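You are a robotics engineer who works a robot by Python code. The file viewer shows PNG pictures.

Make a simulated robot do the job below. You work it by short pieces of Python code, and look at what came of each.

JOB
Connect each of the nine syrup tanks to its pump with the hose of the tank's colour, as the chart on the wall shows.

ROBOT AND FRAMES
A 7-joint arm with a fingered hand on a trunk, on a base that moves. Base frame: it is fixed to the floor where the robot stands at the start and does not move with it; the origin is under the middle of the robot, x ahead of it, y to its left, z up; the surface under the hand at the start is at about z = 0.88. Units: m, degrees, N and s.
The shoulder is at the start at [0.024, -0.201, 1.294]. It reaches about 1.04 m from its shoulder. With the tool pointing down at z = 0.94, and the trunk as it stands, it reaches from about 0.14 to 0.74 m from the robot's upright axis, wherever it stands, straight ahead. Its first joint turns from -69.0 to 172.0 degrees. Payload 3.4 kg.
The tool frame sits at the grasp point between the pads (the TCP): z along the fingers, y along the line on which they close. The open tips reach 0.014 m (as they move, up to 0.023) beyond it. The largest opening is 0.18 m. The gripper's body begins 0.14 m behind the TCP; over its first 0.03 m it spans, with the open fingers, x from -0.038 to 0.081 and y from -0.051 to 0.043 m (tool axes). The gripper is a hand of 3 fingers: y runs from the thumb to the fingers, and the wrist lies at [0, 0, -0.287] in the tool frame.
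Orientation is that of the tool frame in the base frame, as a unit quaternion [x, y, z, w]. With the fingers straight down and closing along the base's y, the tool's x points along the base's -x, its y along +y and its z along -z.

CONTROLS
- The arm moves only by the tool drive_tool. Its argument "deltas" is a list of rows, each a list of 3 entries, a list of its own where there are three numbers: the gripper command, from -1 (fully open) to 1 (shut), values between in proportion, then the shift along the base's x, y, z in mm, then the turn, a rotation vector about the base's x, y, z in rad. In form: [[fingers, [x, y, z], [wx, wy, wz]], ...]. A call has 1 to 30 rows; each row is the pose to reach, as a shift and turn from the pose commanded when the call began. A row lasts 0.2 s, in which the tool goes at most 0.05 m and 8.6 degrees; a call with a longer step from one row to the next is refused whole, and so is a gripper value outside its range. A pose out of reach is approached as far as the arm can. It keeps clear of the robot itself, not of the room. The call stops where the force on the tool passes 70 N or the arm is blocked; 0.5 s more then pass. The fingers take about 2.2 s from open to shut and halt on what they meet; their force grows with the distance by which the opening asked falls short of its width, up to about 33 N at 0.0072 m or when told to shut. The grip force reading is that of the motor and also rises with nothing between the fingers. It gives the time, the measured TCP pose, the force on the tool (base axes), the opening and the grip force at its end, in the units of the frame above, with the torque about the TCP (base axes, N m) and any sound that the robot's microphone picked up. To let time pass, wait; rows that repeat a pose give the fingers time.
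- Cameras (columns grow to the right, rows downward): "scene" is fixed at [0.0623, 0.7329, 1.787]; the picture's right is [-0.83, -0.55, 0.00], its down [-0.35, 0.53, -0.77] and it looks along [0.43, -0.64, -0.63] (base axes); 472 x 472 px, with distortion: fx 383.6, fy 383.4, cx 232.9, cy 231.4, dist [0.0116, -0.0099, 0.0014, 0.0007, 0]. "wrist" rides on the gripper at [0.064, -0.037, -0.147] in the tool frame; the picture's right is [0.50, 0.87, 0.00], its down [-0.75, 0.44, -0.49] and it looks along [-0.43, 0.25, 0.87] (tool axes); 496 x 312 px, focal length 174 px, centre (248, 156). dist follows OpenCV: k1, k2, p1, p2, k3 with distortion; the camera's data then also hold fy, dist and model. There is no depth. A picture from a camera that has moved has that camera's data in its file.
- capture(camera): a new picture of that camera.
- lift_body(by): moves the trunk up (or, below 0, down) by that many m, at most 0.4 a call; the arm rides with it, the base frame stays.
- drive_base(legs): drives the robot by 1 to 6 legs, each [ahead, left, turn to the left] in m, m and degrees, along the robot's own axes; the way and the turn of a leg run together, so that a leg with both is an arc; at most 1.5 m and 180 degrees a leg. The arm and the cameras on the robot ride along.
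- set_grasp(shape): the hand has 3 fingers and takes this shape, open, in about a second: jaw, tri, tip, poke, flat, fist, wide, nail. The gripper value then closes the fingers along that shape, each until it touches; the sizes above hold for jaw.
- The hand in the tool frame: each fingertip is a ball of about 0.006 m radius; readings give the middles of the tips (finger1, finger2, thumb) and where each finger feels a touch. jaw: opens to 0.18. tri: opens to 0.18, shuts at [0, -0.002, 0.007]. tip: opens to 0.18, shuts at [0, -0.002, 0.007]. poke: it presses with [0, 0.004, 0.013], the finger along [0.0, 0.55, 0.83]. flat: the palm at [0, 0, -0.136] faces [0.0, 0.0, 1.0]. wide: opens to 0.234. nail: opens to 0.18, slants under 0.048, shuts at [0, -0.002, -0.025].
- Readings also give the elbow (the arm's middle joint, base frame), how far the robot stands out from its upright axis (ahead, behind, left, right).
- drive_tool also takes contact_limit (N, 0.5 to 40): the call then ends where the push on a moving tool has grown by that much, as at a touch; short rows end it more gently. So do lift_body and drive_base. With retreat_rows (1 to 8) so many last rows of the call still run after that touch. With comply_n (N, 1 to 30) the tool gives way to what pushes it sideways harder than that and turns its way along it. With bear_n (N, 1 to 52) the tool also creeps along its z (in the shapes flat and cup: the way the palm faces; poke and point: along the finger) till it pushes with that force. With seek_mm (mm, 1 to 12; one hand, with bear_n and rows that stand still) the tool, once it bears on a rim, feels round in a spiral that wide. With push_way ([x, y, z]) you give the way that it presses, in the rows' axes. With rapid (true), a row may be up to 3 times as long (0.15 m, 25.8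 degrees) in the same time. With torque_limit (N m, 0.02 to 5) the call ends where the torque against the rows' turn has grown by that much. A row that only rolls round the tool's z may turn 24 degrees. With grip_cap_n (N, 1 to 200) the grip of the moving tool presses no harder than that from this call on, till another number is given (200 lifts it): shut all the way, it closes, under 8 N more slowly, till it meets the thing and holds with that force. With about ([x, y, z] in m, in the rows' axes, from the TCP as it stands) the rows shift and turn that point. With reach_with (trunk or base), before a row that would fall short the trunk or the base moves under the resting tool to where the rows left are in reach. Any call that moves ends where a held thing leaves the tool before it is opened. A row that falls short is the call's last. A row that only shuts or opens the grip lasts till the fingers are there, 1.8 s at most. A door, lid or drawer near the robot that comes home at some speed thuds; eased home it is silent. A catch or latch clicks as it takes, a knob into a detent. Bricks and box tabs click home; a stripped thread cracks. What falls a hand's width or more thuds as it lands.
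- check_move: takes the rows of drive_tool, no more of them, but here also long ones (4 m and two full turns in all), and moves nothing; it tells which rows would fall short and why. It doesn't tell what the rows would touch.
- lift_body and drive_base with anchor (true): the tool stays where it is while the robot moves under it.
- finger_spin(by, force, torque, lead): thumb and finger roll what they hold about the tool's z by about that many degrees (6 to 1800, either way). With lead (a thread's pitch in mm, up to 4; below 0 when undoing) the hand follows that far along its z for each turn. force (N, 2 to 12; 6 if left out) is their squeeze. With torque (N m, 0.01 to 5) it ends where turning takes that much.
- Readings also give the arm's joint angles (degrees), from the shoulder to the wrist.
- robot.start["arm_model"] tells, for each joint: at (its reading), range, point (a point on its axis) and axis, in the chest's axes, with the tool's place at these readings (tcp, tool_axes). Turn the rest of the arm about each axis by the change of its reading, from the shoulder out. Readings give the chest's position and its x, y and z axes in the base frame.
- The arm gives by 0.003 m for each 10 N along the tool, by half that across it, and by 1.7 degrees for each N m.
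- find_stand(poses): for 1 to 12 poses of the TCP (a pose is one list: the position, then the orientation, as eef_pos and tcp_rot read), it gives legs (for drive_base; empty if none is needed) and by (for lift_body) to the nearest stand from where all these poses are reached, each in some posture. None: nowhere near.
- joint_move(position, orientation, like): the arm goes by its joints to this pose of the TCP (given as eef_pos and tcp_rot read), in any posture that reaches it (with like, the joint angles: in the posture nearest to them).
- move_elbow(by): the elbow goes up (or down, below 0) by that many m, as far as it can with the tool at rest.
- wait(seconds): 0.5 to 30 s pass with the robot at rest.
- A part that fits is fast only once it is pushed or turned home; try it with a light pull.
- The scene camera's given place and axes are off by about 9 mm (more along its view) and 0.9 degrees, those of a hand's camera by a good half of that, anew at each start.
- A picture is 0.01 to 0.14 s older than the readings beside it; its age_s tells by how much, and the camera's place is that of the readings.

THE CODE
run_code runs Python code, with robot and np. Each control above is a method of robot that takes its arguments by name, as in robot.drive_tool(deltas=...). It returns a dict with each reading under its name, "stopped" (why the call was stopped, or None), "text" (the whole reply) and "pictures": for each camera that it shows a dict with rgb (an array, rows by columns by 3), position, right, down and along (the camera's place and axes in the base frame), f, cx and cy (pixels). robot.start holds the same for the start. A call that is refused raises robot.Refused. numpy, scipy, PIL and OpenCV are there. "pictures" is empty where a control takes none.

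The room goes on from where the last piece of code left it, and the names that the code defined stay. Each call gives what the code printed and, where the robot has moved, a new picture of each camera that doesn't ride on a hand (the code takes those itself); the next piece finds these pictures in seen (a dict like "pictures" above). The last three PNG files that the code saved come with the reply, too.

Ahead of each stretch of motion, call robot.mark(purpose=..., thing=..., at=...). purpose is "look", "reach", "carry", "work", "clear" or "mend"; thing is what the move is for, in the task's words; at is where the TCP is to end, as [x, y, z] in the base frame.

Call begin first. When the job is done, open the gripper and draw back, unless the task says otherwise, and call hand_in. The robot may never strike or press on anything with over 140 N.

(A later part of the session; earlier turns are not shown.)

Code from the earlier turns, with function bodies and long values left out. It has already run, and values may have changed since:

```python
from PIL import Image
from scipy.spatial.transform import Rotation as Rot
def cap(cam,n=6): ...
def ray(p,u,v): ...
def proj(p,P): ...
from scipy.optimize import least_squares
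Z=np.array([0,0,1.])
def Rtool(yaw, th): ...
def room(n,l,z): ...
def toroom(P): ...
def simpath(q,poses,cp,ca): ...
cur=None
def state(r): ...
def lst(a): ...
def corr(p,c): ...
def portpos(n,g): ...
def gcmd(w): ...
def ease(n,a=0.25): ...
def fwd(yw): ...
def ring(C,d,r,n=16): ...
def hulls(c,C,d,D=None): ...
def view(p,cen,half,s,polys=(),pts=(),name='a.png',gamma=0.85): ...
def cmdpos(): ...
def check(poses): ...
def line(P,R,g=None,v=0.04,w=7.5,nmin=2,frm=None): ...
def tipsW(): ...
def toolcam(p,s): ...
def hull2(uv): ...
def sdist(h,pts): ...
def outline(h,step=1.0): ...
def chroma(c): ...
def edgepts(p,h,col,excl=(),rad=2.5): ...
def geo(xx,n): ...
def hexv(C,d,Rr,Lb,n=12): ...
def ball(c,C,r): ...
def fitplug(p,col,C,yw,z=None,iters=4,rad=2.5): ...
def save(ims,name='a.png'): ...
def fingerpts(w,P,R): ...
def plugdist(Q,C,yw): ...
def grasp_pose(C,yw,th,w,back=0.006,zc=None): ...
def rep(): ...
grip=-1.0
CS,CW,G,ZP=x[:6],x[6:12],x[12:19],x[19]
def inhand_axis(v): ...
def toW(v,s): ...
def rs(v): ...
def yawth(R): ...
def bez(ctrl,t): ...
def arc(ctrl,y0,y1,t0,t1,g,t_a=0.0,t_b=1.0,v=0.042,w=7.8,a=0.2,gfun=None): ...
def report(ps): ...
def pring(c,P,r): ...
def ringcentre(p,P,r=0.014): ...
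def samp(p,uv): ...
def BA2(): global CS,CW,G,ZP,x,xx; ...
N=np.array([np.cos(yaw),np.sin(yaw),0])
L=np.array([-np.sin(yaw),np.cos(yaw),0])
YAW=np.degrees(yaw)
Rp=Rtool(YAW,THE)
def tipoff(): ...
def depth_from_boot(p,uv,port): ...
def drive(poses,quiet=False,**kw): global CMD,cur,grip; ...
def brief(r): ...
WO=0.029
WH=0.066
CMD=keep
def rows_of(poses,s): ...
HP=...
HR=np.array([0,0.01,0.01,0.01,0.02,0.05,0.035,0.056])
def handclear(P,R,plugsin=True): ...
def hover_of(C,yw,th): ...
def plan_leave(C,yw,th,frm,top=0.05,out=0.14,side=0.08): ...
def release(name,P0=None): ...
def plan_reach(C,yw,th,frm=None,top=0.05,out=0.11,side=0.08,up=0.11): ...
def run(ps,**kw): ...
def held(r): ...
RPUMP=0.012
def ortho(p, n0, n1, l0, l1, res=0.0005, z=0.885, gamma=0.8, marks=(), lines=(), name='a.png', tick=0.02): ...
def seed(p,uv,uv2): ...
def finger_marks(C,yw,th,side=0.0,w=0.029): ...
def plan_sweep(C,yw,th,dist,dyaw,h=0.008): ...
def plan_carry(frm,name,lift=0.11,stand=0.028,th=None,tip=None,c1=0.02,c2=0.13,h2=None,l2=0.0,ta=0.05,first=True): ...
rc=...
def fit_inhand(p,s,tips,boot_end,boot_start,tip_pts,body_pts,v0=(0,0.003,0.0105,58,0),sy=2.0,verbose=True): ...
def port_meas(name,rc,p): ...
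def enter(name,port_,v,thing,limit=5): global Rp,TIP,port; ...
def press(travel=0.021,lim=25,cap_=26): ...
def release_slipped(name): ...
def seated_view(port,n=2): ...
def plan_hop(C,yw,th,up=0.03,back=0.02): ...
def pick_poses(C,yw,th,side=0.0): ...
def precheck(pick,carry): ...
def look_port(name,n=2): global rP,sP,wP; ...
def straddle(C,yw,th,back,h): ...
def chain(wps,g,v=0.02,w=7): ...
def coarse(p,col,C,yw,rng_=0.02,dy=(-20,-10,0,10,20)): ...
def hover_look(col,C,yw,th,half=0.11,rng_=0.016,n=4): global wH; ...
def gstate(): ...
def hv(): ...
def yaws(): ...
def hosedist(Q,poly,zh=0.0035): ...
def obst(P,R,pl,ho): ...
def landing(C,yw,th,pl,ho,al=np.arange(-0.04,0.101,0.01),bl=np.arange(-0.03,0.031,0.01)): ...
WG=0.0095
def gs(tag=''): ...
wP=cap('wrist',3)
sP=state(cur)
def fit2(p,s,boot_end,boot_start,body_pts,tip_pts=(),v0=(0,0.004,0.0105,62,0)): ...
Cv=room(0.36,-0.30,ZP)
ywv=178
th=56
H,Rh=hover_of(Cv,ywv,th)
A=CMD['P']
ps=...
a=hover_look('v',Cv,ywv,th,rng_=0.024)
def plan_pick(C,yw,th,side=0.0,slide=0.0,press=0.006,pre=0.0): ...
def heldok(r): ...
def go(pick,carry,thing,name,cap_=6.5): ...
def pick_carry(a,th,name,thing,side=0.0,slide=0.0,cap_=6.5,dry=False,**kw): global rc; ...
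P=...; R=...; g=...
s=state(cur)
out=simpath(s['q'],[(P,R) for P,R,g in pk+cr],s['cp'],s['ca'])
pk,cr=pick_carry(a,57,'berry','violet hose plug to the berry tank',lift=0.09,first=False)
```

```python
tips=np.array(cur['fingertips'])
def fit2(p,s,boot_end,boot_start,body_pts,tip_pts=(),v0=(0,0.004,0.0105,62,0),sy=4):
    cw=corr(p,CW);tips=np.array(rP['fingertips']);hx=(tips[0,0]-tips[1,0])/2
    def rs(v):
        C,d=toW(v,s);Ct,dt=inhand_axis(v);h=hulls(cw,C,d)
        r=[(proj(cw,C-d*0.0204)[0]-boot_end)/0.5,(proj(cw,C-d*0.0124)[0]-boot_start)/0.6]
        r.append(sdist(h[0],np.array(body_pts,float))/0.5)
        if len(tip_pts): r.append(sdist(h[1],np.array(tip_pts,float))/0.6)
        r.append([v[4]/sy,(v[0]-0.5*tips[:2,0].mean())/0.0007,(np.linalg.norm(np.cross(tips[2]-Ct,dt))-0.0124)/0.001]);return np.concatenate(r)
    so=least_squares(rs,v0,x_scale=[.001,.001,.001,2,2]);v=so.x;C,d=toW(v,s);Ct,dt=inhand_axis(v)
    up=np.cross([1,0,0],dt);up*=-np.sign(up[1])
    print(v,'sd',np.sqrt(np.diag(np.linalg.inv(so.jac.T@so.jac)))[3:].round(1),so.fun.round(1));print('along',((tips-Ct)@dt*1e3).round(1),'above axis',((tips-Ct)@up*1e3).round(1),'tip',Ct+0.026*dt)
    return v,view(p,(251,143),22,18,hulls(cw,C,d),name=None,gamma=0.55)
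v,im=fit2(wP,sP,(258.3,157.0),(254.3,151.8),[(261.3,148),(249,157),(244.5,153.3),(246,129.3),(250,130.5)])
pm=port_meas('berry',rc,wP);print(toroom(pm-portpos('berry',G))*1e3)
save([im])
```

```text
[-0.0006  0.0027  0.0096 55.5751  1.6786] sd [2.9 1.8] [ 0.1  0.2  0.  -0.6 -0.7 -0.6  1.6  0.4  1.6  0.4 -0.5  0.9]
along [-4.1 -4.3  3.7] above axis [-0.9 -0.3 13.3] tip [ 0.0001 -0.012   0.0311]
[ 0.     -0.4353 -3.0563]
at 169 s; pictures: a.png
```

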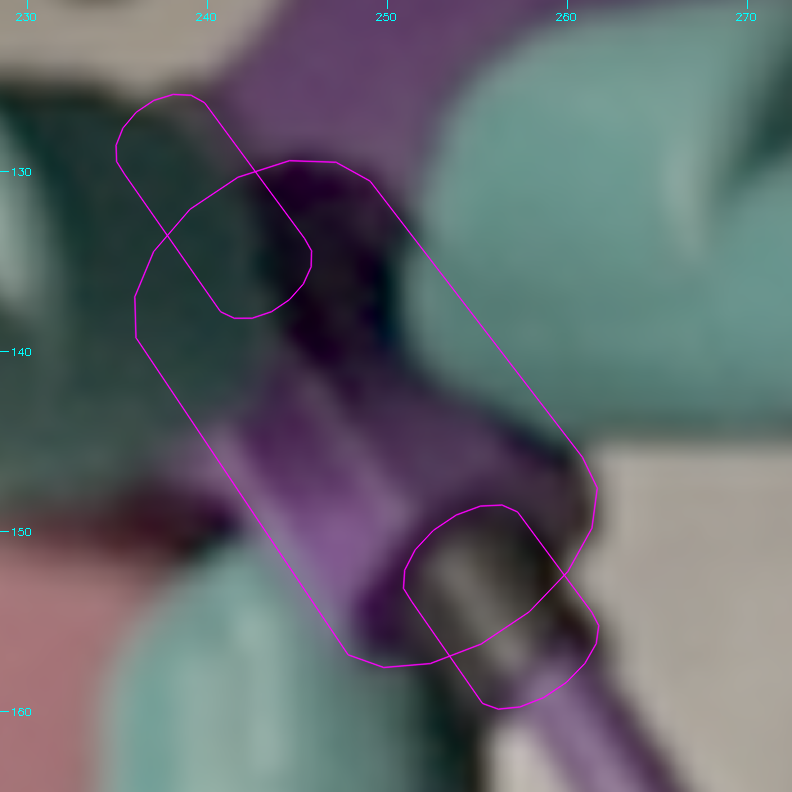

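```python
def snapped(r): return 'snap' in str(r.get('heard','')) or 'click' in str(r.get('heard',''))
def press(travel=0.014,lim=19,cap_=24,down=0.001):
    P=CMD['P'].copy()
    ds=np.r_[0.001,np.arange(0.005,travel,0.0045),travel]
    r=drive([(P+dn*N-down*Z*dn/travel,Rp,1.0) for dn in ds],grip_cap_n=cap_,contact_limit=lim);print('pressed',tipoff());gs('pressed')
    return r
v[3]=57
d=enter('berry',pm,v,'violet hose plug into the berry tank');gs('entered')
if d>4 and not snapped(cur): r=press()
w2=cap('wrist',1);save([view(w2,(247,138),26,15,name=None,gamma=0.55)])
```

```text
pre [-6.5  1.4 -1. ]
t=172.6 room [ 0.6882 -0.4537  0.945 ] err [-0.3  1.  -0.6] F [-1.6 -0.9 -0.3] w 0.02 gf 6.4 q [  69   94 -115   67 -133  -14   57] elb [ 0.21 -0.39  1.38] STOP stopped in row 5: the force on the tool changed by as much as was asked; th 
      touch [[0.0088, 0.0039, 0.0062], [-0.0076, 0.0046, 0.0052], None] tips [[0.0112, 0.004, 0.0057], [-0.0117, 0.0041, 0.005], [-0.0001, -0.0098, 0.0043]]
in [12.8  0.4 -0.3]
   entered F y 4.1 halfx 11.4  T y -9.8  dy 13.8 dz -1.0 gf 6.4 touch [True, True, False]  W [0.9385 0.9389 0.9508]
t=174.6 room [ 0.6941 -0.4537  0.948 ] err [-8.4  1.   3.4] F [-17.8   2.1   5.6] w 0.0044 gf 0.2 q [  69   93 -114   66 -137  -14   61] elb [ 0.22 -0.39  1.37]  
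      touch [[0.0063, 0.0022, 0.0103], [-0.0087, 0.0034, 0.0125], None] tips [[0.0058, 0.0051, 0.0064], [-0.0075, 0.0062, 0.0066], [0.0002, -0.0005, 0.0039]]
pressed [18.7  0.5  2.8]
   pressed F y 5.7 halfx 6.7  T y -0.5  dy 6.2 dz -2.6 gf 0.2 touch [True, True, False]  W [0.9402 0.9393 0.9463]
at 175 s; pictures: scene, a.png
```

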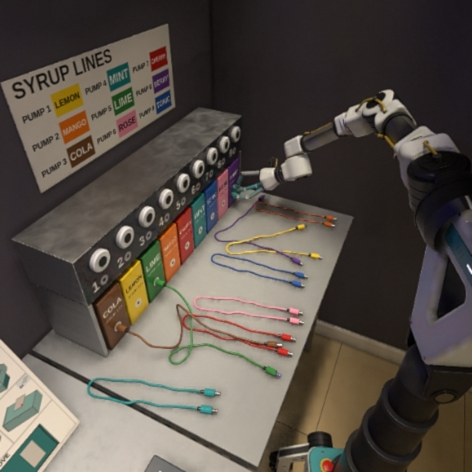

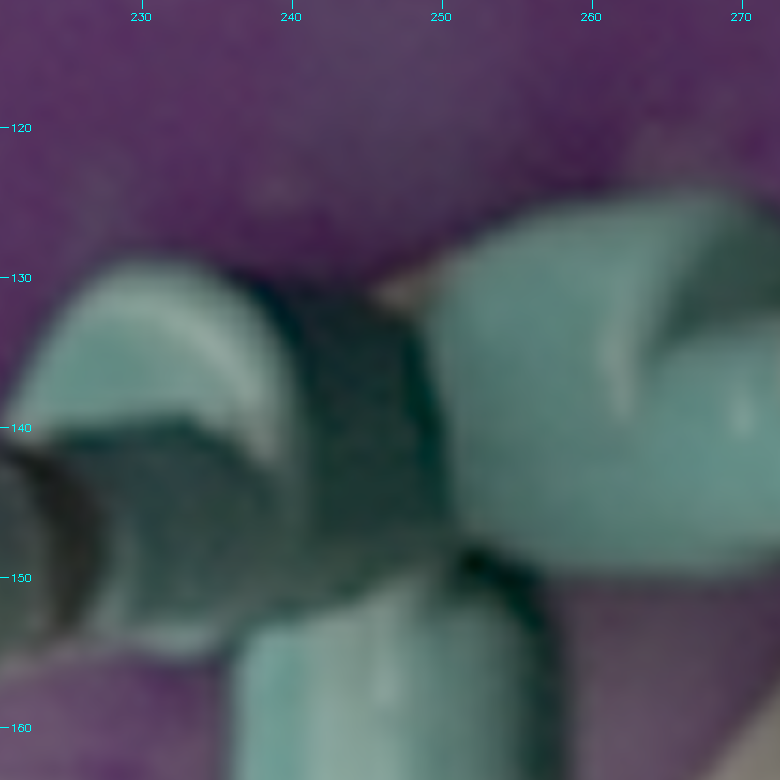

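```python
s=state(cur);R=CMD['R'];P0=s['P'];E=P0-0.06*N+0.02*Z
robot.mark(purpose='mend',thing='violet hose plug',at=lst(E))
r=drive([(P0-0.004*N,R,1.0),(P0-0.018*N+0.003*Z,R,gcmd(0.02)),(P0-0.042*N+0.012*Z,R,gcmd(0.045)),(E,R,gcmd(WH))])
w2=cap('wrist',6);cw=corr(w2,CW)
save([view(w2,(255,140),110,4,[pring(cw,pm,0.0042),pring(cw,pm,0.014)],name=None,gamma=0.55)])
sc=cap('scene',6);ortho(sc,0.26,0.72,-0.58,-0.1,res=0.0006,name='b.png');print(toroom(pm))
```

```text
t=176.7 room [ 0.6347 -0.453   0.9686] err [0.6 0.6 0.6] F [-0.4 -0.2  0.8] w 0.0656 gf 0.1 q [  68  104 -112   78 -131  -12   51] elb [ 0.16 -0.41  1.4 ]  
[ 0.7078 -0.4537  0.9373]
at 177 s; pictures: scene, a.png, b.png
```

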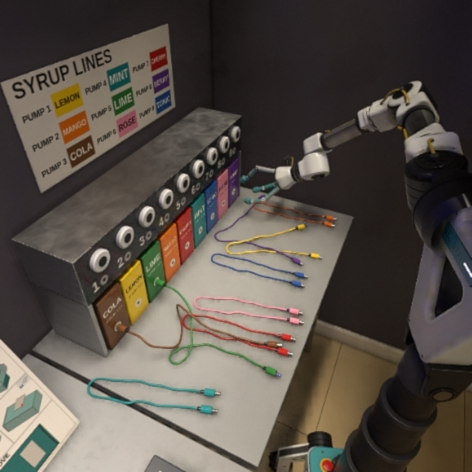

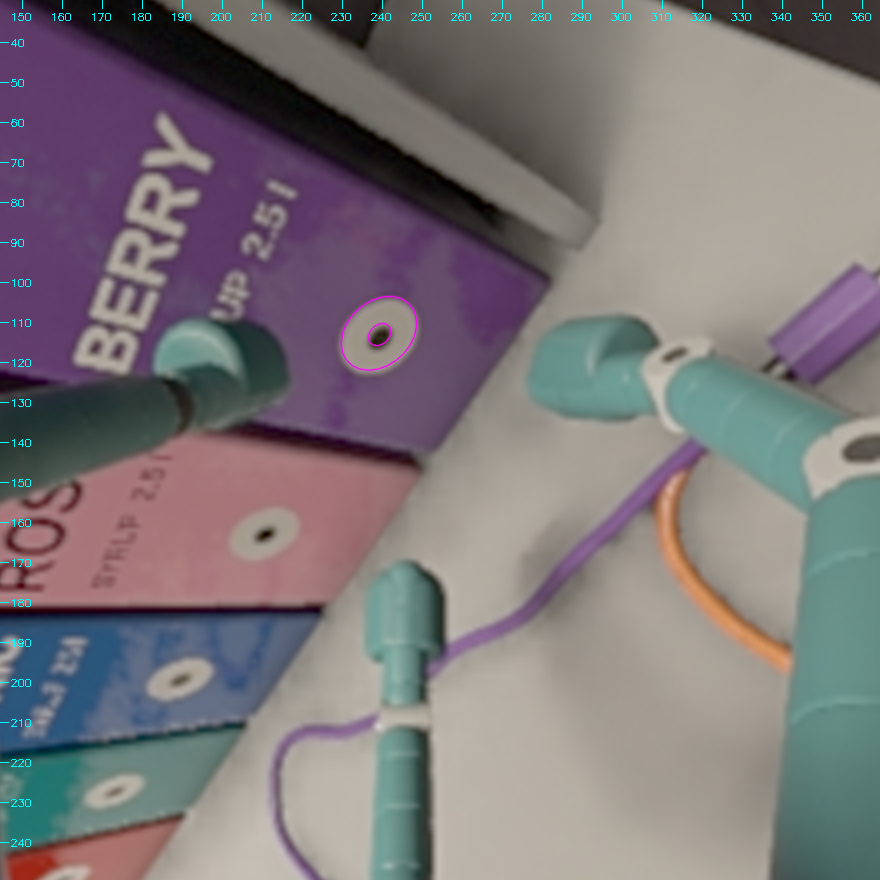

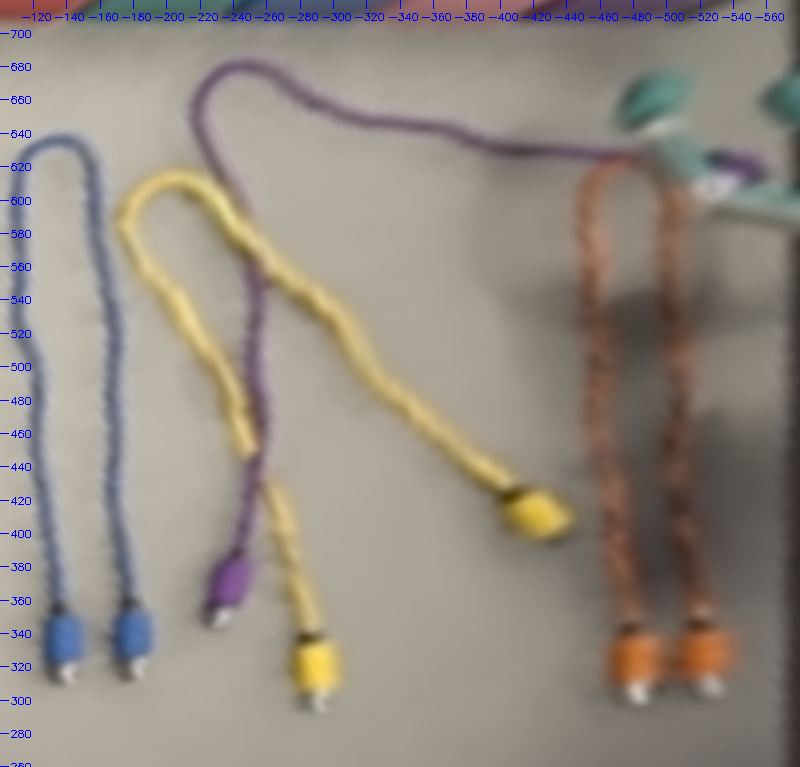

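```python
cw=corr(w2,CW)
def onz(p,uv,z=ZP):
    o,d=ray(corr(p,CW if 'dist' not in p else CS),*uv);return o+d*(z-o[2])/d[2]
Cb=onz(w2,(339,122));Cc=onz(w2,(353,110));print(toroom(Cb),toroom(Cc))
d=Cc-Cb;yw=np.degrees(np.arctan2(d[1],d[0]))%360
av=fitplug(w2,'v',Cc,yw);print(av[:3],toroom(av[0]))
BACK=0.0098
def pick_poses(C,yw,th,side=0.0):
    P,R=grasp_pose(C,yw,th,WO,back=BACK,zc=0.8873)
    return P+side*fwd(yw+90),R
th=55
o=ortho(w2,0.54,0.72,-0.60,-0.40,res=0.00033,marks=finger_marks(av[0],av[1],th),name=None)
save([av[3],o[:540]])
H,Rh=hover_of(av[0],av[1],th);A=CMD['P'];y0,t0=yawth(CMD['R'])
ps=arc([A,A-0.015*N-0.02*L,H+0.02*Z,H],y0,av[1],t0,th,gcmd(WH),w=8.4,a=0.15);report(ps)
print(handclear(*pick_poses(av[0],av[1],th)))
```

```text
[ 0.6166 -0.515   0.8881] [ 0.6141 -0.5317  0.8881]
(array([ 0.687 , -0.4317,  0.8881]), np.float64(269.02060440990306), 55) [ 0.6133 -0.5312  0.8881]
rows 15 clear rack -0.005 table 0.053 | every row is in reach
(np.float64(-0.0030399946374897804), np.float64(0.01253866296042816))
at 177 s; pictures: scene, a.png
```

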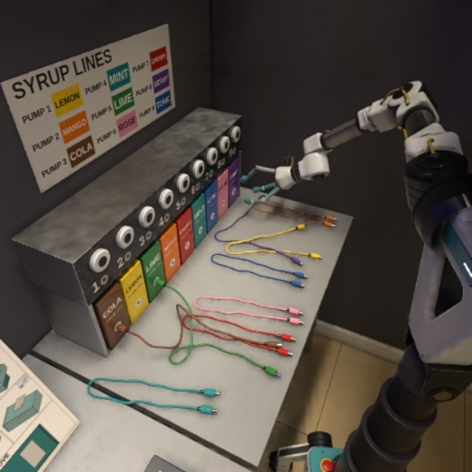

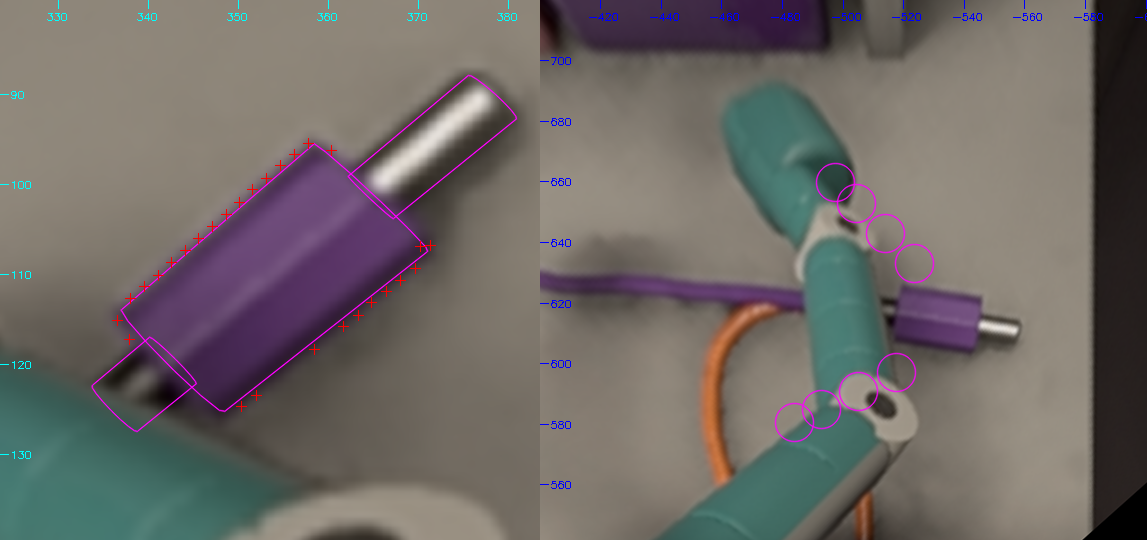

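```python
print(np.c_[HP,HR].round(3)[::max(1,len(HP)//25)],len(HP))
for y_ in(271,273,275,277):
    for th in(52,56,60):
        P,R=pick_poses(av[0],y_,th);H,_=hover_of(av[0],y_,th);print(y_,th,np.round(handclear(P,R),3),np.round(handclear(H,R),3))
```

```text
[[ 0.    -0.012  0.03   0.   ]
 [ 0.    -0.062 -0.068  0.01 ]
 [ 0.054  0.031 -0.068  0.01 ]
 [-0.054  0.031 -0.068  0.01 ]
 [ 0.07  -0.04  -0.15   0.02 ]
 [ 0.     0.    -0.16   0.05 ]
 [ 0.     0.    -0.22   0.035]
 [ 0.     0.    -0.287  0.056]] 8
271 52 [0.007 0.011] [0.003 0.051]
271 56 [0.005 0.013] [0.003 0.053]
271 60 [0.003 0.015] [0.002 0.055]
273 52 [0.015 0.011] [0.009 0.051]
273 56 [0.014 0.013] [0.012 0.053]
273 60 [0.012 0.015] [0.011 0.055]
275 52 [0.023 0.011] [0.016 0.051]
275 56 [0.022 0.013] [0.021 0.053]
275 60 [0.021 0.015] [0.021 0.055]
277 52 [0.028 0.011] [0.023 0.051]
277 56 [0.028 0.013] [0.028 0.053]
277 60 [0.028 0.015] [0.028 0.055]
at 177 s; pictures: none, as the robot has not moved
```

```python
th=55;yh=274.5
H,Rh=hover_of(av[0],yh,th);A=CMD['P'];y0,t0=yawth(CMD['R'])
ps=arc([A,A-0.02*N-0.02*L,H+0.015*Z-0.01*N,H],y0,yh,t0,th,gcmd(WH),w=8.4,a=0.15);report(ps)
robot.mark(purpose='mend',thing='violet hose plug',at=lst(H))
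r=drive(ps)
a=hover_look('v',av[0],av[1],th,half=0.09)
```

```text
rows 14 clear rack 0.019 table 0.053 | every row is in reach
t=183.0 room [ 0.615  -0.5081  0.9398] err [-0.   0.6 -0.1] F [ 0.8 -0.1 -0.8] w 0.0658 gf 0.1 q [ 29  68 -56  71  30 -91 -51] elb [ 0.29 -0.32  1.25]  
(array([ 0.6858, -0.4317,  0.8881]), np.float64(269.00659578690204), 35) [ 0.6121 -0.531   0.8881]
at 183 s; pictures: scene, a.png
```

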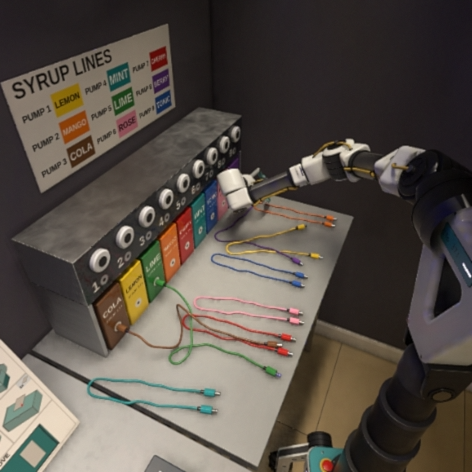

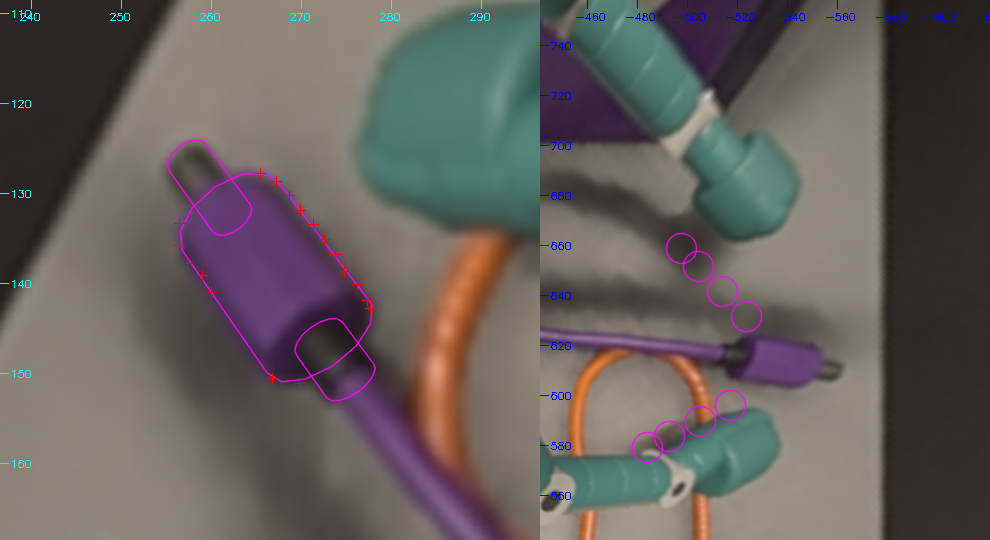

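```python
def go(pick,carry,thing,name,cap_=6.5,purpose='reach'):
    robot.mark(purpose=purpose,thing=thing,at=lst(pick[-1][0]))
    r=drive(pick,grip_cap_n=cap_);gs('closed')
    if r['stopped'] or not heldok(r): print('NOT HELD');return False
    if tipsW()[:2,2].mean()>0.8888 or tipsW()[:2,2].max()>0.8896: print('FINGERS HIGH');return False
    robot.mark(purpose='carry',thing=thing,at=lst(carry[-1][0]))
    r=run(carry);gs('carried')
    return r['stopped'] is None
TH0=59;TIP0=np.array([0,-0.012,0.034])
def look_port(name,n=2):
    global wP,sP,rP,pm
    wP=cap('wrist',n);sP=state(cur);rP=cur;port=portpos(name,G);cw=corr(wP,CW)
    rc=ringcentre(wP,port,0.014 if isinstance(name,str) else RPUMP);pm=port_meas(name,rc,wP);print('ring',rc,'off',(toroom(pm-port)*1e3).round(1))
    save([view(wP,(249,141),22,20,name=None,gamma=0.5),view(wP,(240,130),55,8,[pring(cw,pm,0.0042),pring(cw,pm,0.014 if isinstance(name,str) else RPUMP)],name=None,gamma=0.6)])
    return rc
pick=plan_pick(a[0],yh,55);carry=plan_carry(dict(P=pick[-1][0],R=pick[-1][1]),'berry',lift=0.03,c1=-0.005,c2=0.04,h2=0.005,ta=0.1,stand=0.022,first=False)
if precheck(pick,carry):
    if go(pick,carry,'violet hose plug to the berry tank','berry',purpose='mend'): rc=look_port('berry',2)
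    else: view(cap('wrist',1),(255,140),50,10,gamma=0.6)
```

```text
pick rows 9 carry rows 16 clear 0.020 0.007 | every row is in reach
t=185.7 room [ 0.6127 -0.5191  0.8958] err [-0.2  1.4  1.9] F [-1.8  0.9  3. ] w 0.0167 gf 6.5 q [ 28  63 -58  62  28 -85 -51] elb [ 0.3  -0.3   1.23]  
      touch [[0.0088, 0.0028, 0.0062], [-0.008, 0.0058, 0.0073], [0.0004, -0.0077, 0.0075]] tips [[0.0132, 0.0019, 0.0059], [-0.0119, 0.0052, 0.0069], [0.0009, -0.011, 0.0064]]
   closed F y 3.5 halfx 12.6  T y -11.0  dy 14.6 dz 0.0 gf 6.5 touch [True, True, True]  W [0.8908 0.8876 0.9011]
FINGERS HIGH
at 186 s; pictures: scene, a.png
```

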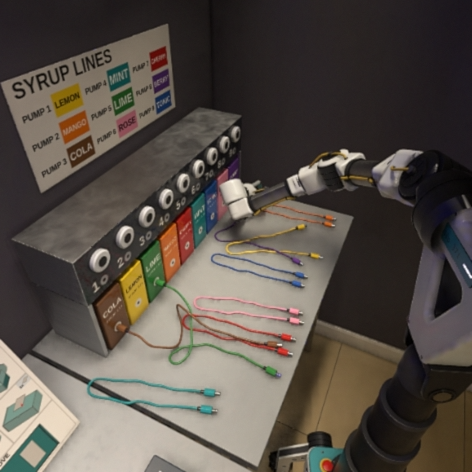

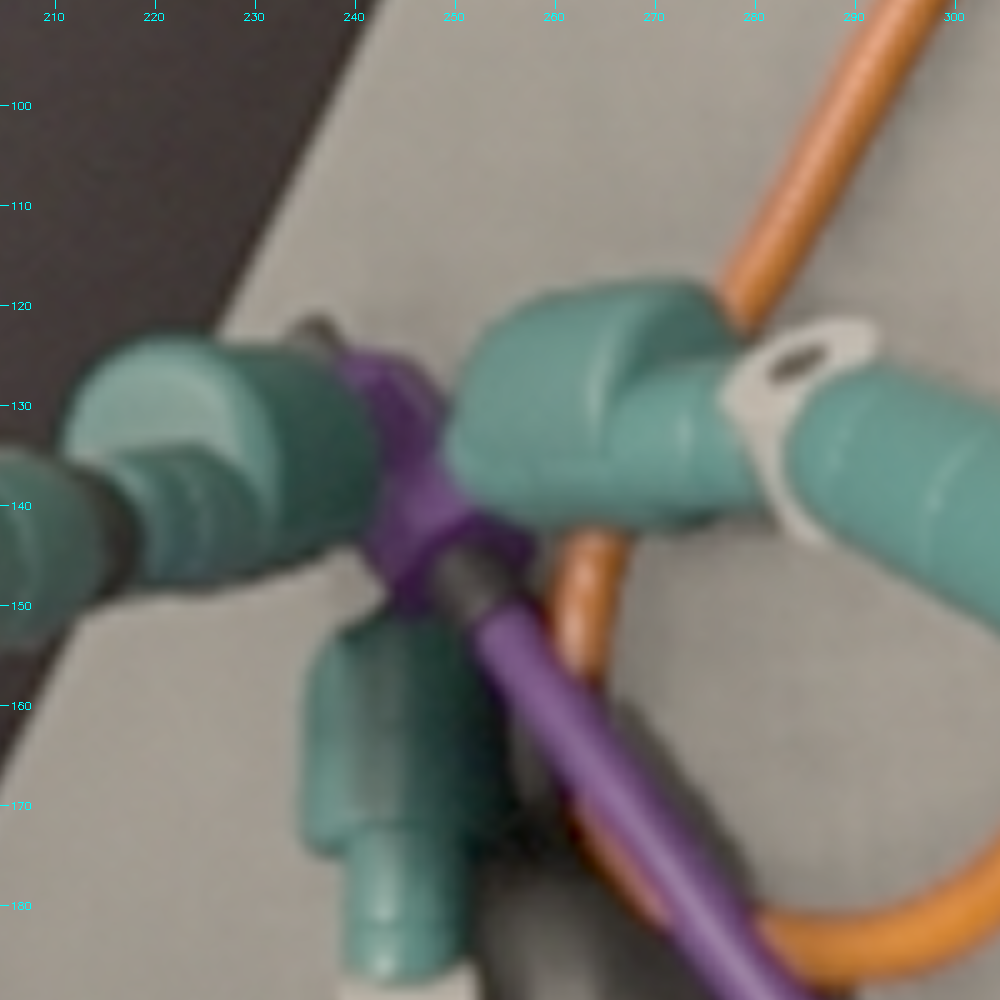

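```python
P0,R0,_=pick[-1];Pn,Rn=pick_poses(a[0],yh,55)
sh=0.025*fwd(yh);R1=Rtool(yh+5,55);g=gcmd(0.026)
ps=[(P0+0.006*Z,R0,1.0),(P0+0.010*Z+0.25*sh,Rtool(yh+1.5,55),1.0),(P0+0.010*Z+0.75*sh,Rtool(yh+4,55),1.0),(P0+0.007*Z+sh,R1,1.0),(Pn-0.002*Z+sh,R1,1.0),
    (Pn-0.002*Z+sh,R1,g),(Pn-0.003*Z+sh,R0,g),(P0+sh,R0,gcmd(0.021)),(P0+sh,R0,1.0)]
carry=plan_carry(dict(P=ps[-1][0],R=ps[-1][1]),'berry',lift=0.03,c1=-0.005,c2=0.04,h2=0.005,ta=0.1,stand=0.022,first=False)
if precheck(ps,carry):
    if go(ps,carry,'violet hose plug to the berry tank','berry',purpose='mend'): rc=look_port('berry',2)
    else: view(cap('wrist',1),(255,140),50,10,gamma=0.6)
```

```text
pick rows 9 carry rows 16 clear 0.021 0.007 | every row is in reach
t=189.5 room [ 0.6105 -0.5474  0.8959] err [-0.5 -2.   2. ] F [ 0.1 -0.5  5. ] w 0.015 gf 6.6 q [ 28  64 -57  59  28 -82 -53] elb [ 0.3  -0.3   1.23]  
      touch [[0.0094, 0.0051, 0.0056], [-0.008, 0.0046, 0.0061], [0.0001, -0.0071, 0.0095]] tips [[0.0134, 0.0052, 0.0061], [-0.0124, 0.0061, 0.0055], [0.0, -0.0101, 0.0061]]
   closed F y 5.7 halfx 12.9  T y -10.1  dy 15.8 dz 0.3 gf 6.6 touch [True, True, True]  W [0.8881 0.8878 0.9007]
t=194.1 room [ 0.6507 -0.4534  0.9475] err [ 0.2 -0.1 -0.1] F [0.1 0.1 0.5] w 0.012 gf 6.8 q [  6  97 -70  71 -95 -30  31] elb [ 0.23 -0.38  1.41]  
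      touch [[0.0077, 0.0049, 0.0066], [-0.0087, 0.0037, 0.0059], [0.0005, -0.0017, 0.0077]] tips [[0.0116, 0.0052, 0.0057], [-0.0121, 0.0038, 0.0072], [-0.0006, -0.0059, 0.0049]]
   carried F y 4.5 halfx 11.8  T y -5.9  dy 10.4 dz -1.6 gf 6.8 touch [True, True, True]  W [0.94   0.9406 0.95  ]
ring (array([232.4956, 117.2895]), array([1.9474, 2.7315]), np.float64(0.2225671495020058), 1.0, np.float64(0.43807903630344275)) off [ 0.   2.5 -4.4]
at 194 s; pictures: scene, a.png
```

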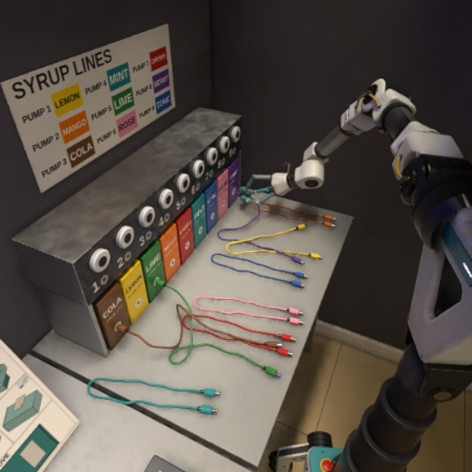

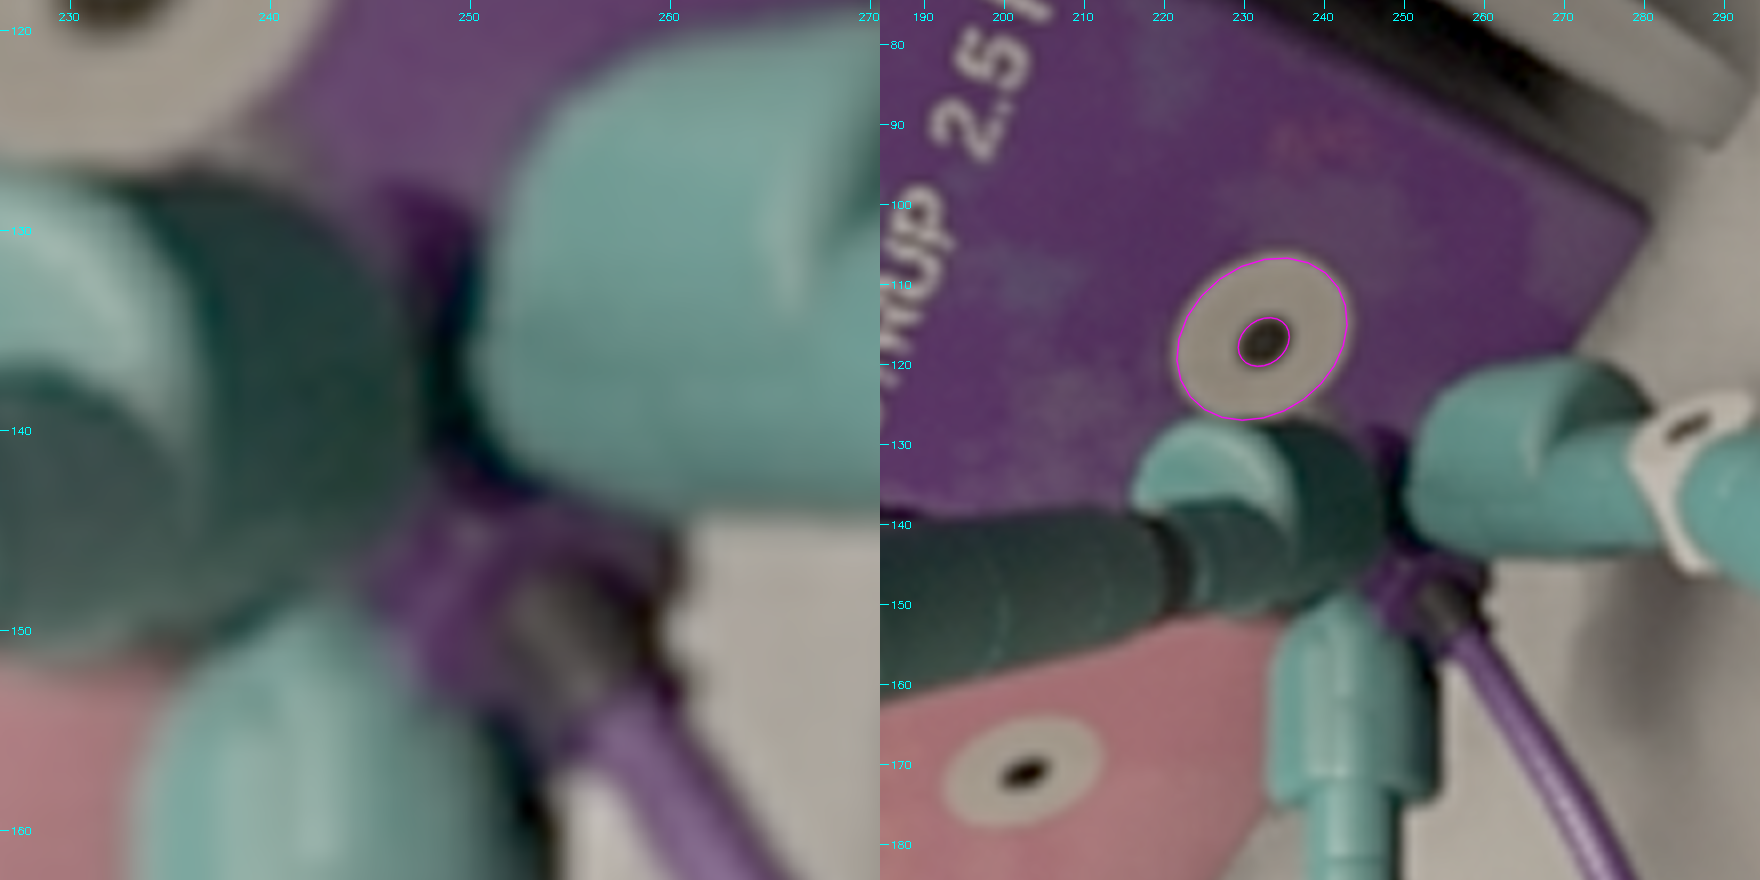

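```python
w3=cap('wrist',1)
o=ortho(w3,0.50,0.71,-0.56,-0.28,res=0.0004,name=None,gamma=0.65)
o2=ortho(seen['scene'],0.50,0.71,-0.56,-0.22,res=0.0004,name=None)
save([view(w3,(249,141),22,12,name=None,gamma=0.5)[:len(o)],o,o2])
```

```text
at 194 s; pictures: none, as the robot has not moved
```

```python
print(o.shape,o2.shape)
Image.fromarray(o).save('b.png');Image.fromarray(o2).save('c.png');view(w3,(249,141),22,14,name='d.png',gamma=0.5);print('ok')
```

```text
(525, 700, 3) (525, 851, 3)
ok
at 194 s; pictures: b.png, c.png, d.png
```

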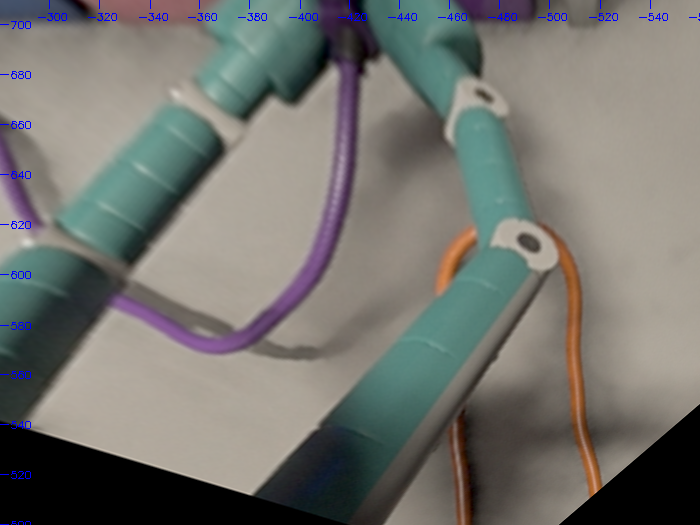

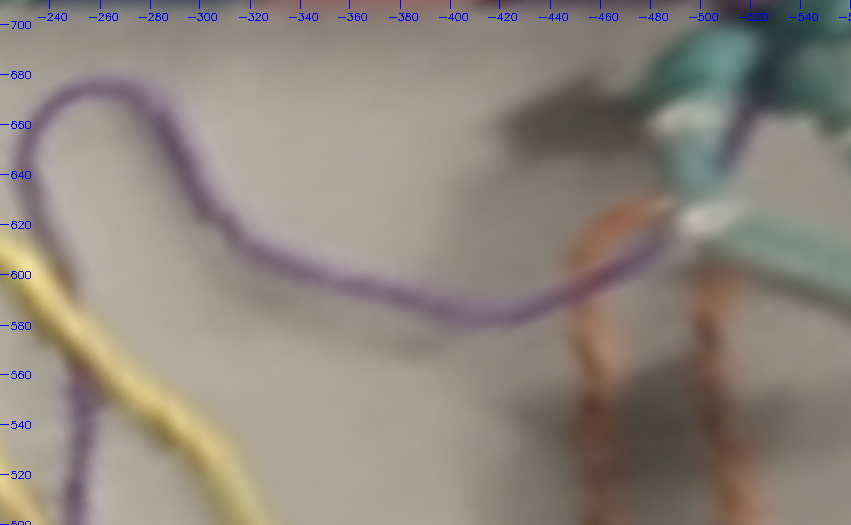

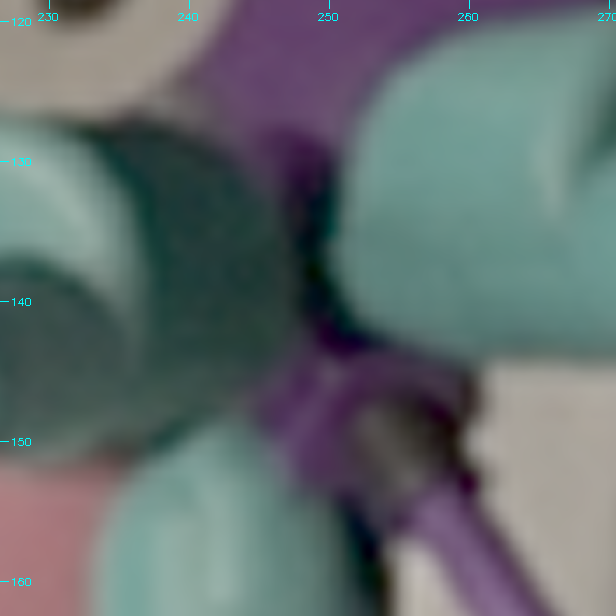

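```python
gG=gcmd(WG);R=Rtool(360+YAW,57);A=CMD['P']
Pt=room(0.660,-0.413,0.8965);Pp=room(0.660,-0.413,0.8922)
robot.mark(purpose='mend',thing='violet hose plug, reseating the grip',at=lst(Pp))
y0,t0=yawth(CMD['R'])
ps=arc([A,A+0.02*L-0.005*Z,Pt+0.025*Z,Pt],y0,y0,t0,57,1.0,v=0.022,a=0.3);report(ps)
r=drive(ps);gs('touch')
if heldok(r) or r.get('touch'):
    r=drive([(Pt-0.002*Z,R,gG),(Pp,R,gG),(Pp-0.002*Z,R,gG),(Pp-0.002*Z,R,gG)],grip_cap_n=3.5);gs('slid')
view(cap('wrist',1),(249,141),26,14,gamma=0.5)
```

```text
rows 5 clear rack 0.061 table 0.010 | every row is in reach
t=195.6 room [ 0.6621 -0.4125  0.8977] err [2.1 0.5 1.2] F [ 0.2 -0.1  3.3] w 0.0118 gf 6.6 q [  7  90 -68  70 -90 -25  21] elb [ 0.23 -0.38  1.36]  
      touch [[0.0084, 0.0047, 0.0056], [-0.0082, 0.0042, 0.0081], [0.0002, -0.0032, 0.008]] tips [[0.0116, 0.0052, 0.0057], [-0.0121, 0.0038, 0.0072], [0.0005, -0.0059, 0.0058]]
   touch F y 4.5 halfx 11.8  T y -5.9  dy 10.4 dz -0.7 gf 6.6 touch [True, True, True]  W [0.8902 0.8906 0.8995]
t=196.6 room [ 0.6594 -0.4129  0.8963] err [-0.6  0.1  6.1] F [-1.1 -0.5  9.1] w 0.0134 gf 3.6 q [  6  90 -68  69 -91 -26  22] elb [ 0.23 -0.38  1.36]  
      touch [[0.0072, 0.003, 0.006], [-0.0092, 0.0024, 0.006], [0.0, -0.0065, 0.0079]] tips [[0.0115, 0.0029, 0.006], [-0.0119, 0.0025, 0.0069], [0.001, -0.0091, 0.0063]]
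   slid F y 2.7 halfx 11.7  T y -9.1  dy 11.8 dz -0.1 gf 3.6 touch [True, True, True]  W [0.8906 0.8905 0.9006]
at 197 s; pictures: scene, a.png
```

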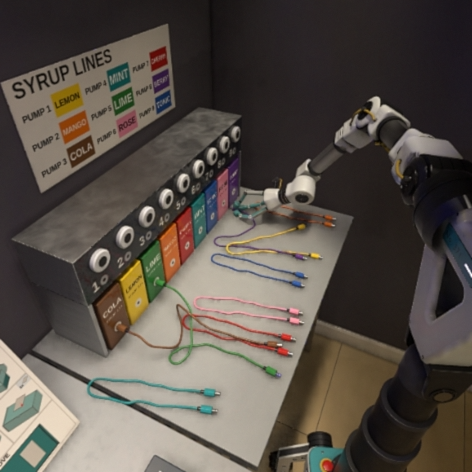

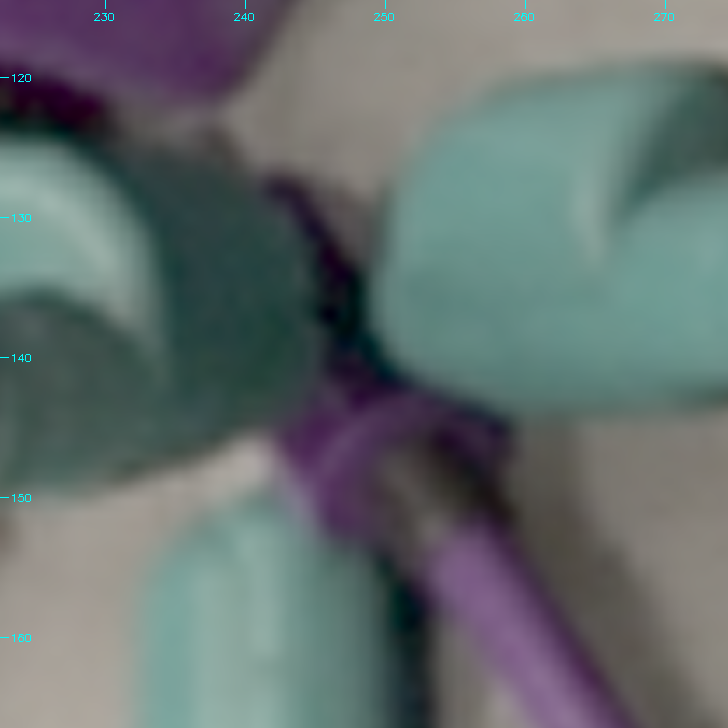

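```python
ps=[(Pp,R,gcmd(0.022)),(Pp,R,gG),(Pp,R,gG)]
r=drive(ps,grip_cap_n=7.5);gs('closed')
TH0=58;TIP0=np.array([0,-0.012,0.034])
port=portpos('berry',G)+np.array([0,0,-0.0037])+0.001*L;Rp=Rtool(360+YAW,58);Pe=port-0.018*N-Rp@TIP0
if heldok(r) and tipsW()[:2,2].max()<0.8885:
    robot.mark(purpose='carry',thing='violet hose plug to the berry tank',at=lst(Pe))
    ps=arc([Pp,Pp+0.035*Z,Pe-0.01*N+0.02*L,Pe],360+YAW,360+YAW,57,58,gG,v=0.02,a=0.3)
    r=drive(ps);gs('carried');rc=look_port('berry',2)
else: view(cap('wrist',1),(249,141),26,14,gamma=0.5)
```

```text
t=197.5 room [ 0.6604 -0.4119  0.8957] err [0.4 1.1 3.5] F [-1.2  0.3  5.6] w 0.0138 gf 7.6 q [  6  90 -68  69 -91 -26  22] elb [ 0.23 -0.38  1.36]  
      touch [[0.0077, 0.0038, 0.0064], [-0.0096, 0.0034, 0.0071], [-0.0005, -0.0056, 0.008]] tips [[0.0113, 0.0036, 0.0068], [-0.0122, 0.0026, 0.0072], [0.001, -0.0091, 0.0063]]
   closed F y 3.1 halfx 11.8  T y -9.1  dy 12.2 dz -0.7 gf 7.6 touch [True, True, True]  W [0.889  0.8897 0.8999]
at 198 s; pictures: scene, a.png
```

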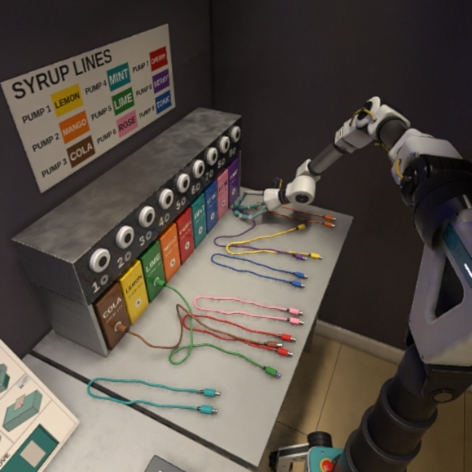

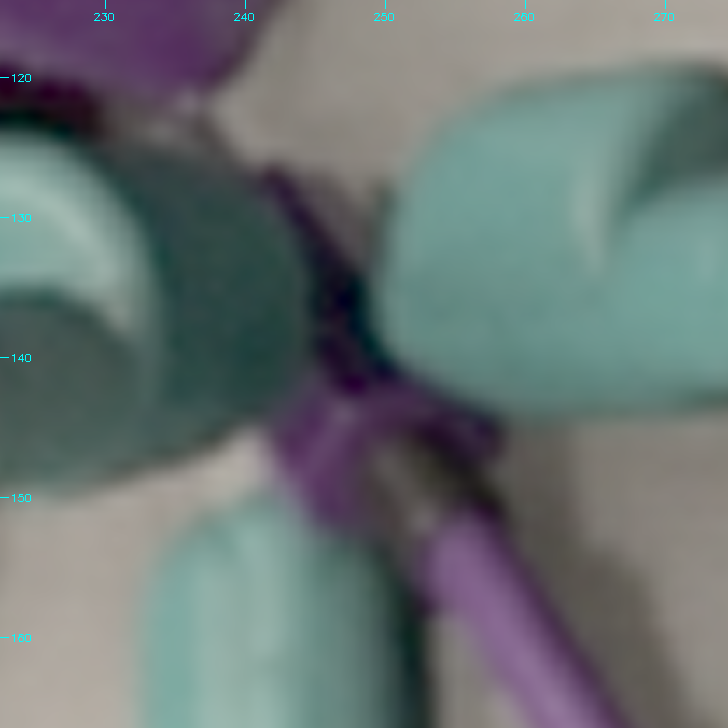

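```python
r=drive([(Pp,R,gcmd(0.025)),(Pp,R,gcmd(0.025))]);gs('open')
wa=cap('wrist',1)
r=drive([(Pp,R,gG),(Pp,R,gG)],grip_cap_n=7.5);gs('closed')
wb=cap('wrist',1)
save([view(x,(249,141),30,12,gamma=0.5,name=None) for x in(wa,wb)],'b.png')
```

```text
t=199.5 room [ 0.6605 -0.4131  0.8963] err [ 0.5 -0.1  4.1] F [ 0.8 -0.1  2.3] w 0.0249 gf 0.1 q [  6  90 -68  69 -91 -26  22] elb [ 0.23 -0.38  1.36]  
      touch [[0.0233, 0.0143, 0.0071], [-0.024, 0.014, 0.0065], None] tips [[0.0167, 0.0061, 0.0059], [-0.0175, 0.0062, 0.0061], [0.0005, -0.0139, 0.006]]
   open F y 6.2 halfx 17.1  T y -13.9  dy 20.0 dz 0.0 gf 0.1 touch [True, True, False]  W [0.8879 0.8878 0.9048]
t=200.7 room [ 0.6601 -0.4135  0.8964] err [ 0.1 -0.5  4.2] F [-0.8  1.2  3. ] w 0.0139 gf 5.1 q [  6  90 -68  69 -90 -26  22] elb [ 0.23 -0.38  1.36]  
      touch [[0.01, 0.0044, 0.0088], [-0.0065, 0.0038, 0.0075], [0.0001, -0.0076, 0.0092]] tips [[0.0132, 0.0053, 0.0072], [-0.0118, 0.0049, 0.0067], [0.0001, -0.0099, 0.0072]]
   closed F y 5.1 halfx 12.5  T y -9.9  dy 15.0 dz 0.2 gf 5.1 touch [True, True, True]  W [0.888  0.8887 0.9008]
at 201 s; pictures: scene, b.png
```

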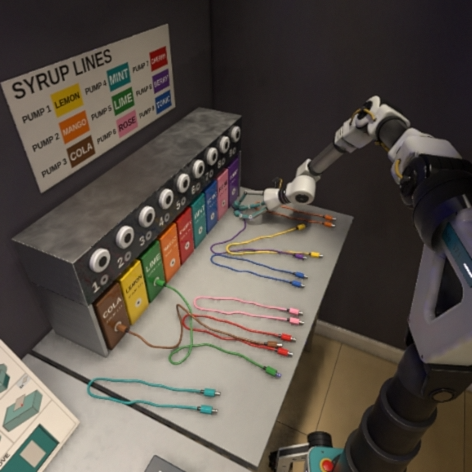

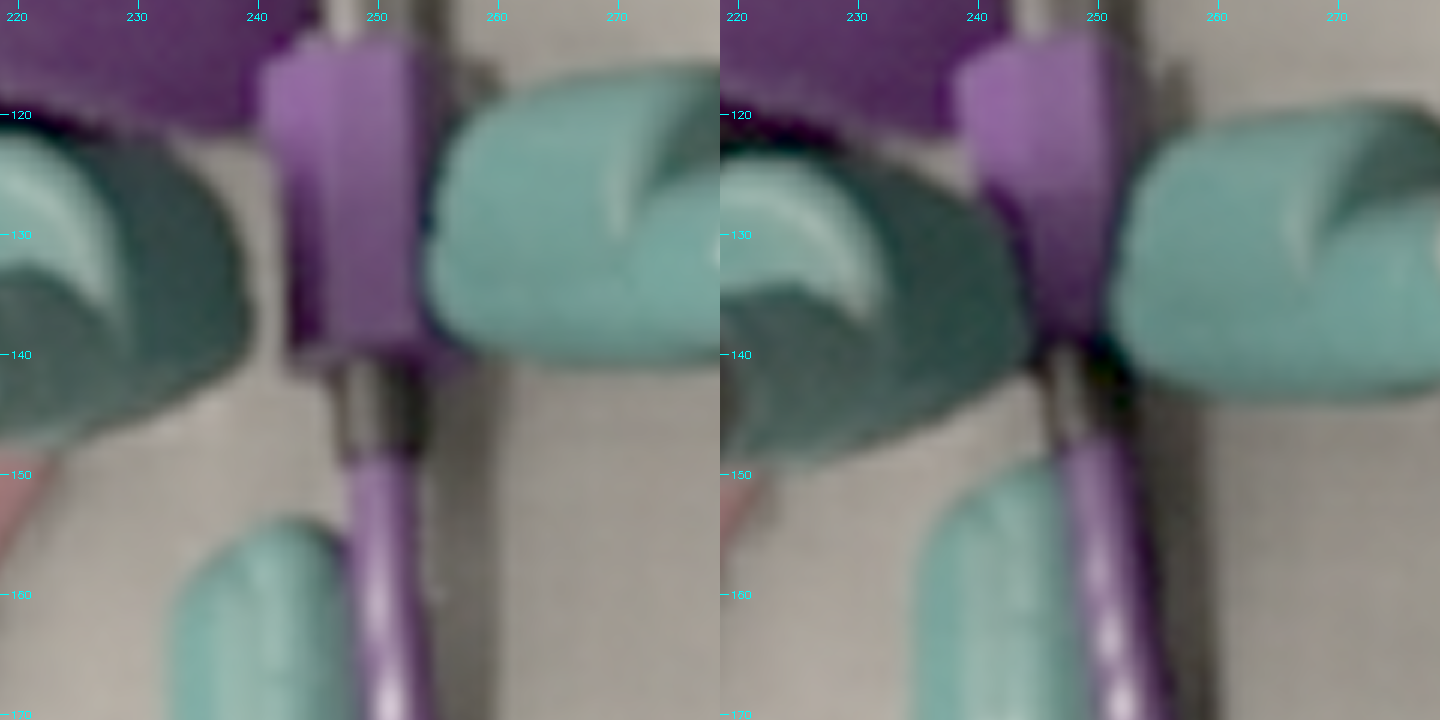

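```python
def fit_table(p,boot_end,body_pts,C0,yw0,boot_start=None):
    cw=corr(p,CW)
    def rs(v):
        C=np.r_[v[:2],ZP];d=fwd(v[2]);h=hulls(cw,C,d)
        r=[(proj(cw,C-d*0.0204)[0]-boot_end)/0.6,sdist(h[0],np.array(body_pts,float))/0.5]
        if boot_start: r.append((proj(cw,C-d*0.0124)[0]-boot_start)/0.7)
        return np.concatenate(r)
    so=least_squares(rs,np.r_[C0[:2],yw0],x_scale=[.001,.001,2]);v=so.x;C=np.r_[v[:2],ZP];print(toroom(C),v[2],so.fun.round(1))
    return C,v[2],view(p,proj(cw,C)[0],30,12,hulls(cw,C,fwd(v[2])),name=None,gamma=0.55)
Cv,yv,im=fit_table(wa,(250.2,149),[(240.4,118),(242.3,140),(248,113.6),(257,140)],room(0.67,-0.418,ZP),335)
th=49
o=ortho(wa,0.55,0.72,-0.52,-0.30,res=0.0003,marks=finger_marks(Cv,yv,th),name=None)
save([im[:len(o)],o[:len(im)]],'c.png')
P,Rr=pick_poses(Cv,yv,th);print(toroom(P),handclear(P,Rr))
```

```text
[ 0.678  -0.4215  0.8881] 330.8773923061693 [-0.  -1.7  0.5 -1.5  1.7 -1.4]
[ 0.6706 -0.4157  0.8998] (np.float64(0.035638190607630855), np.float64(0.00919160788823059))
at 201 s; pictures: c.png
```

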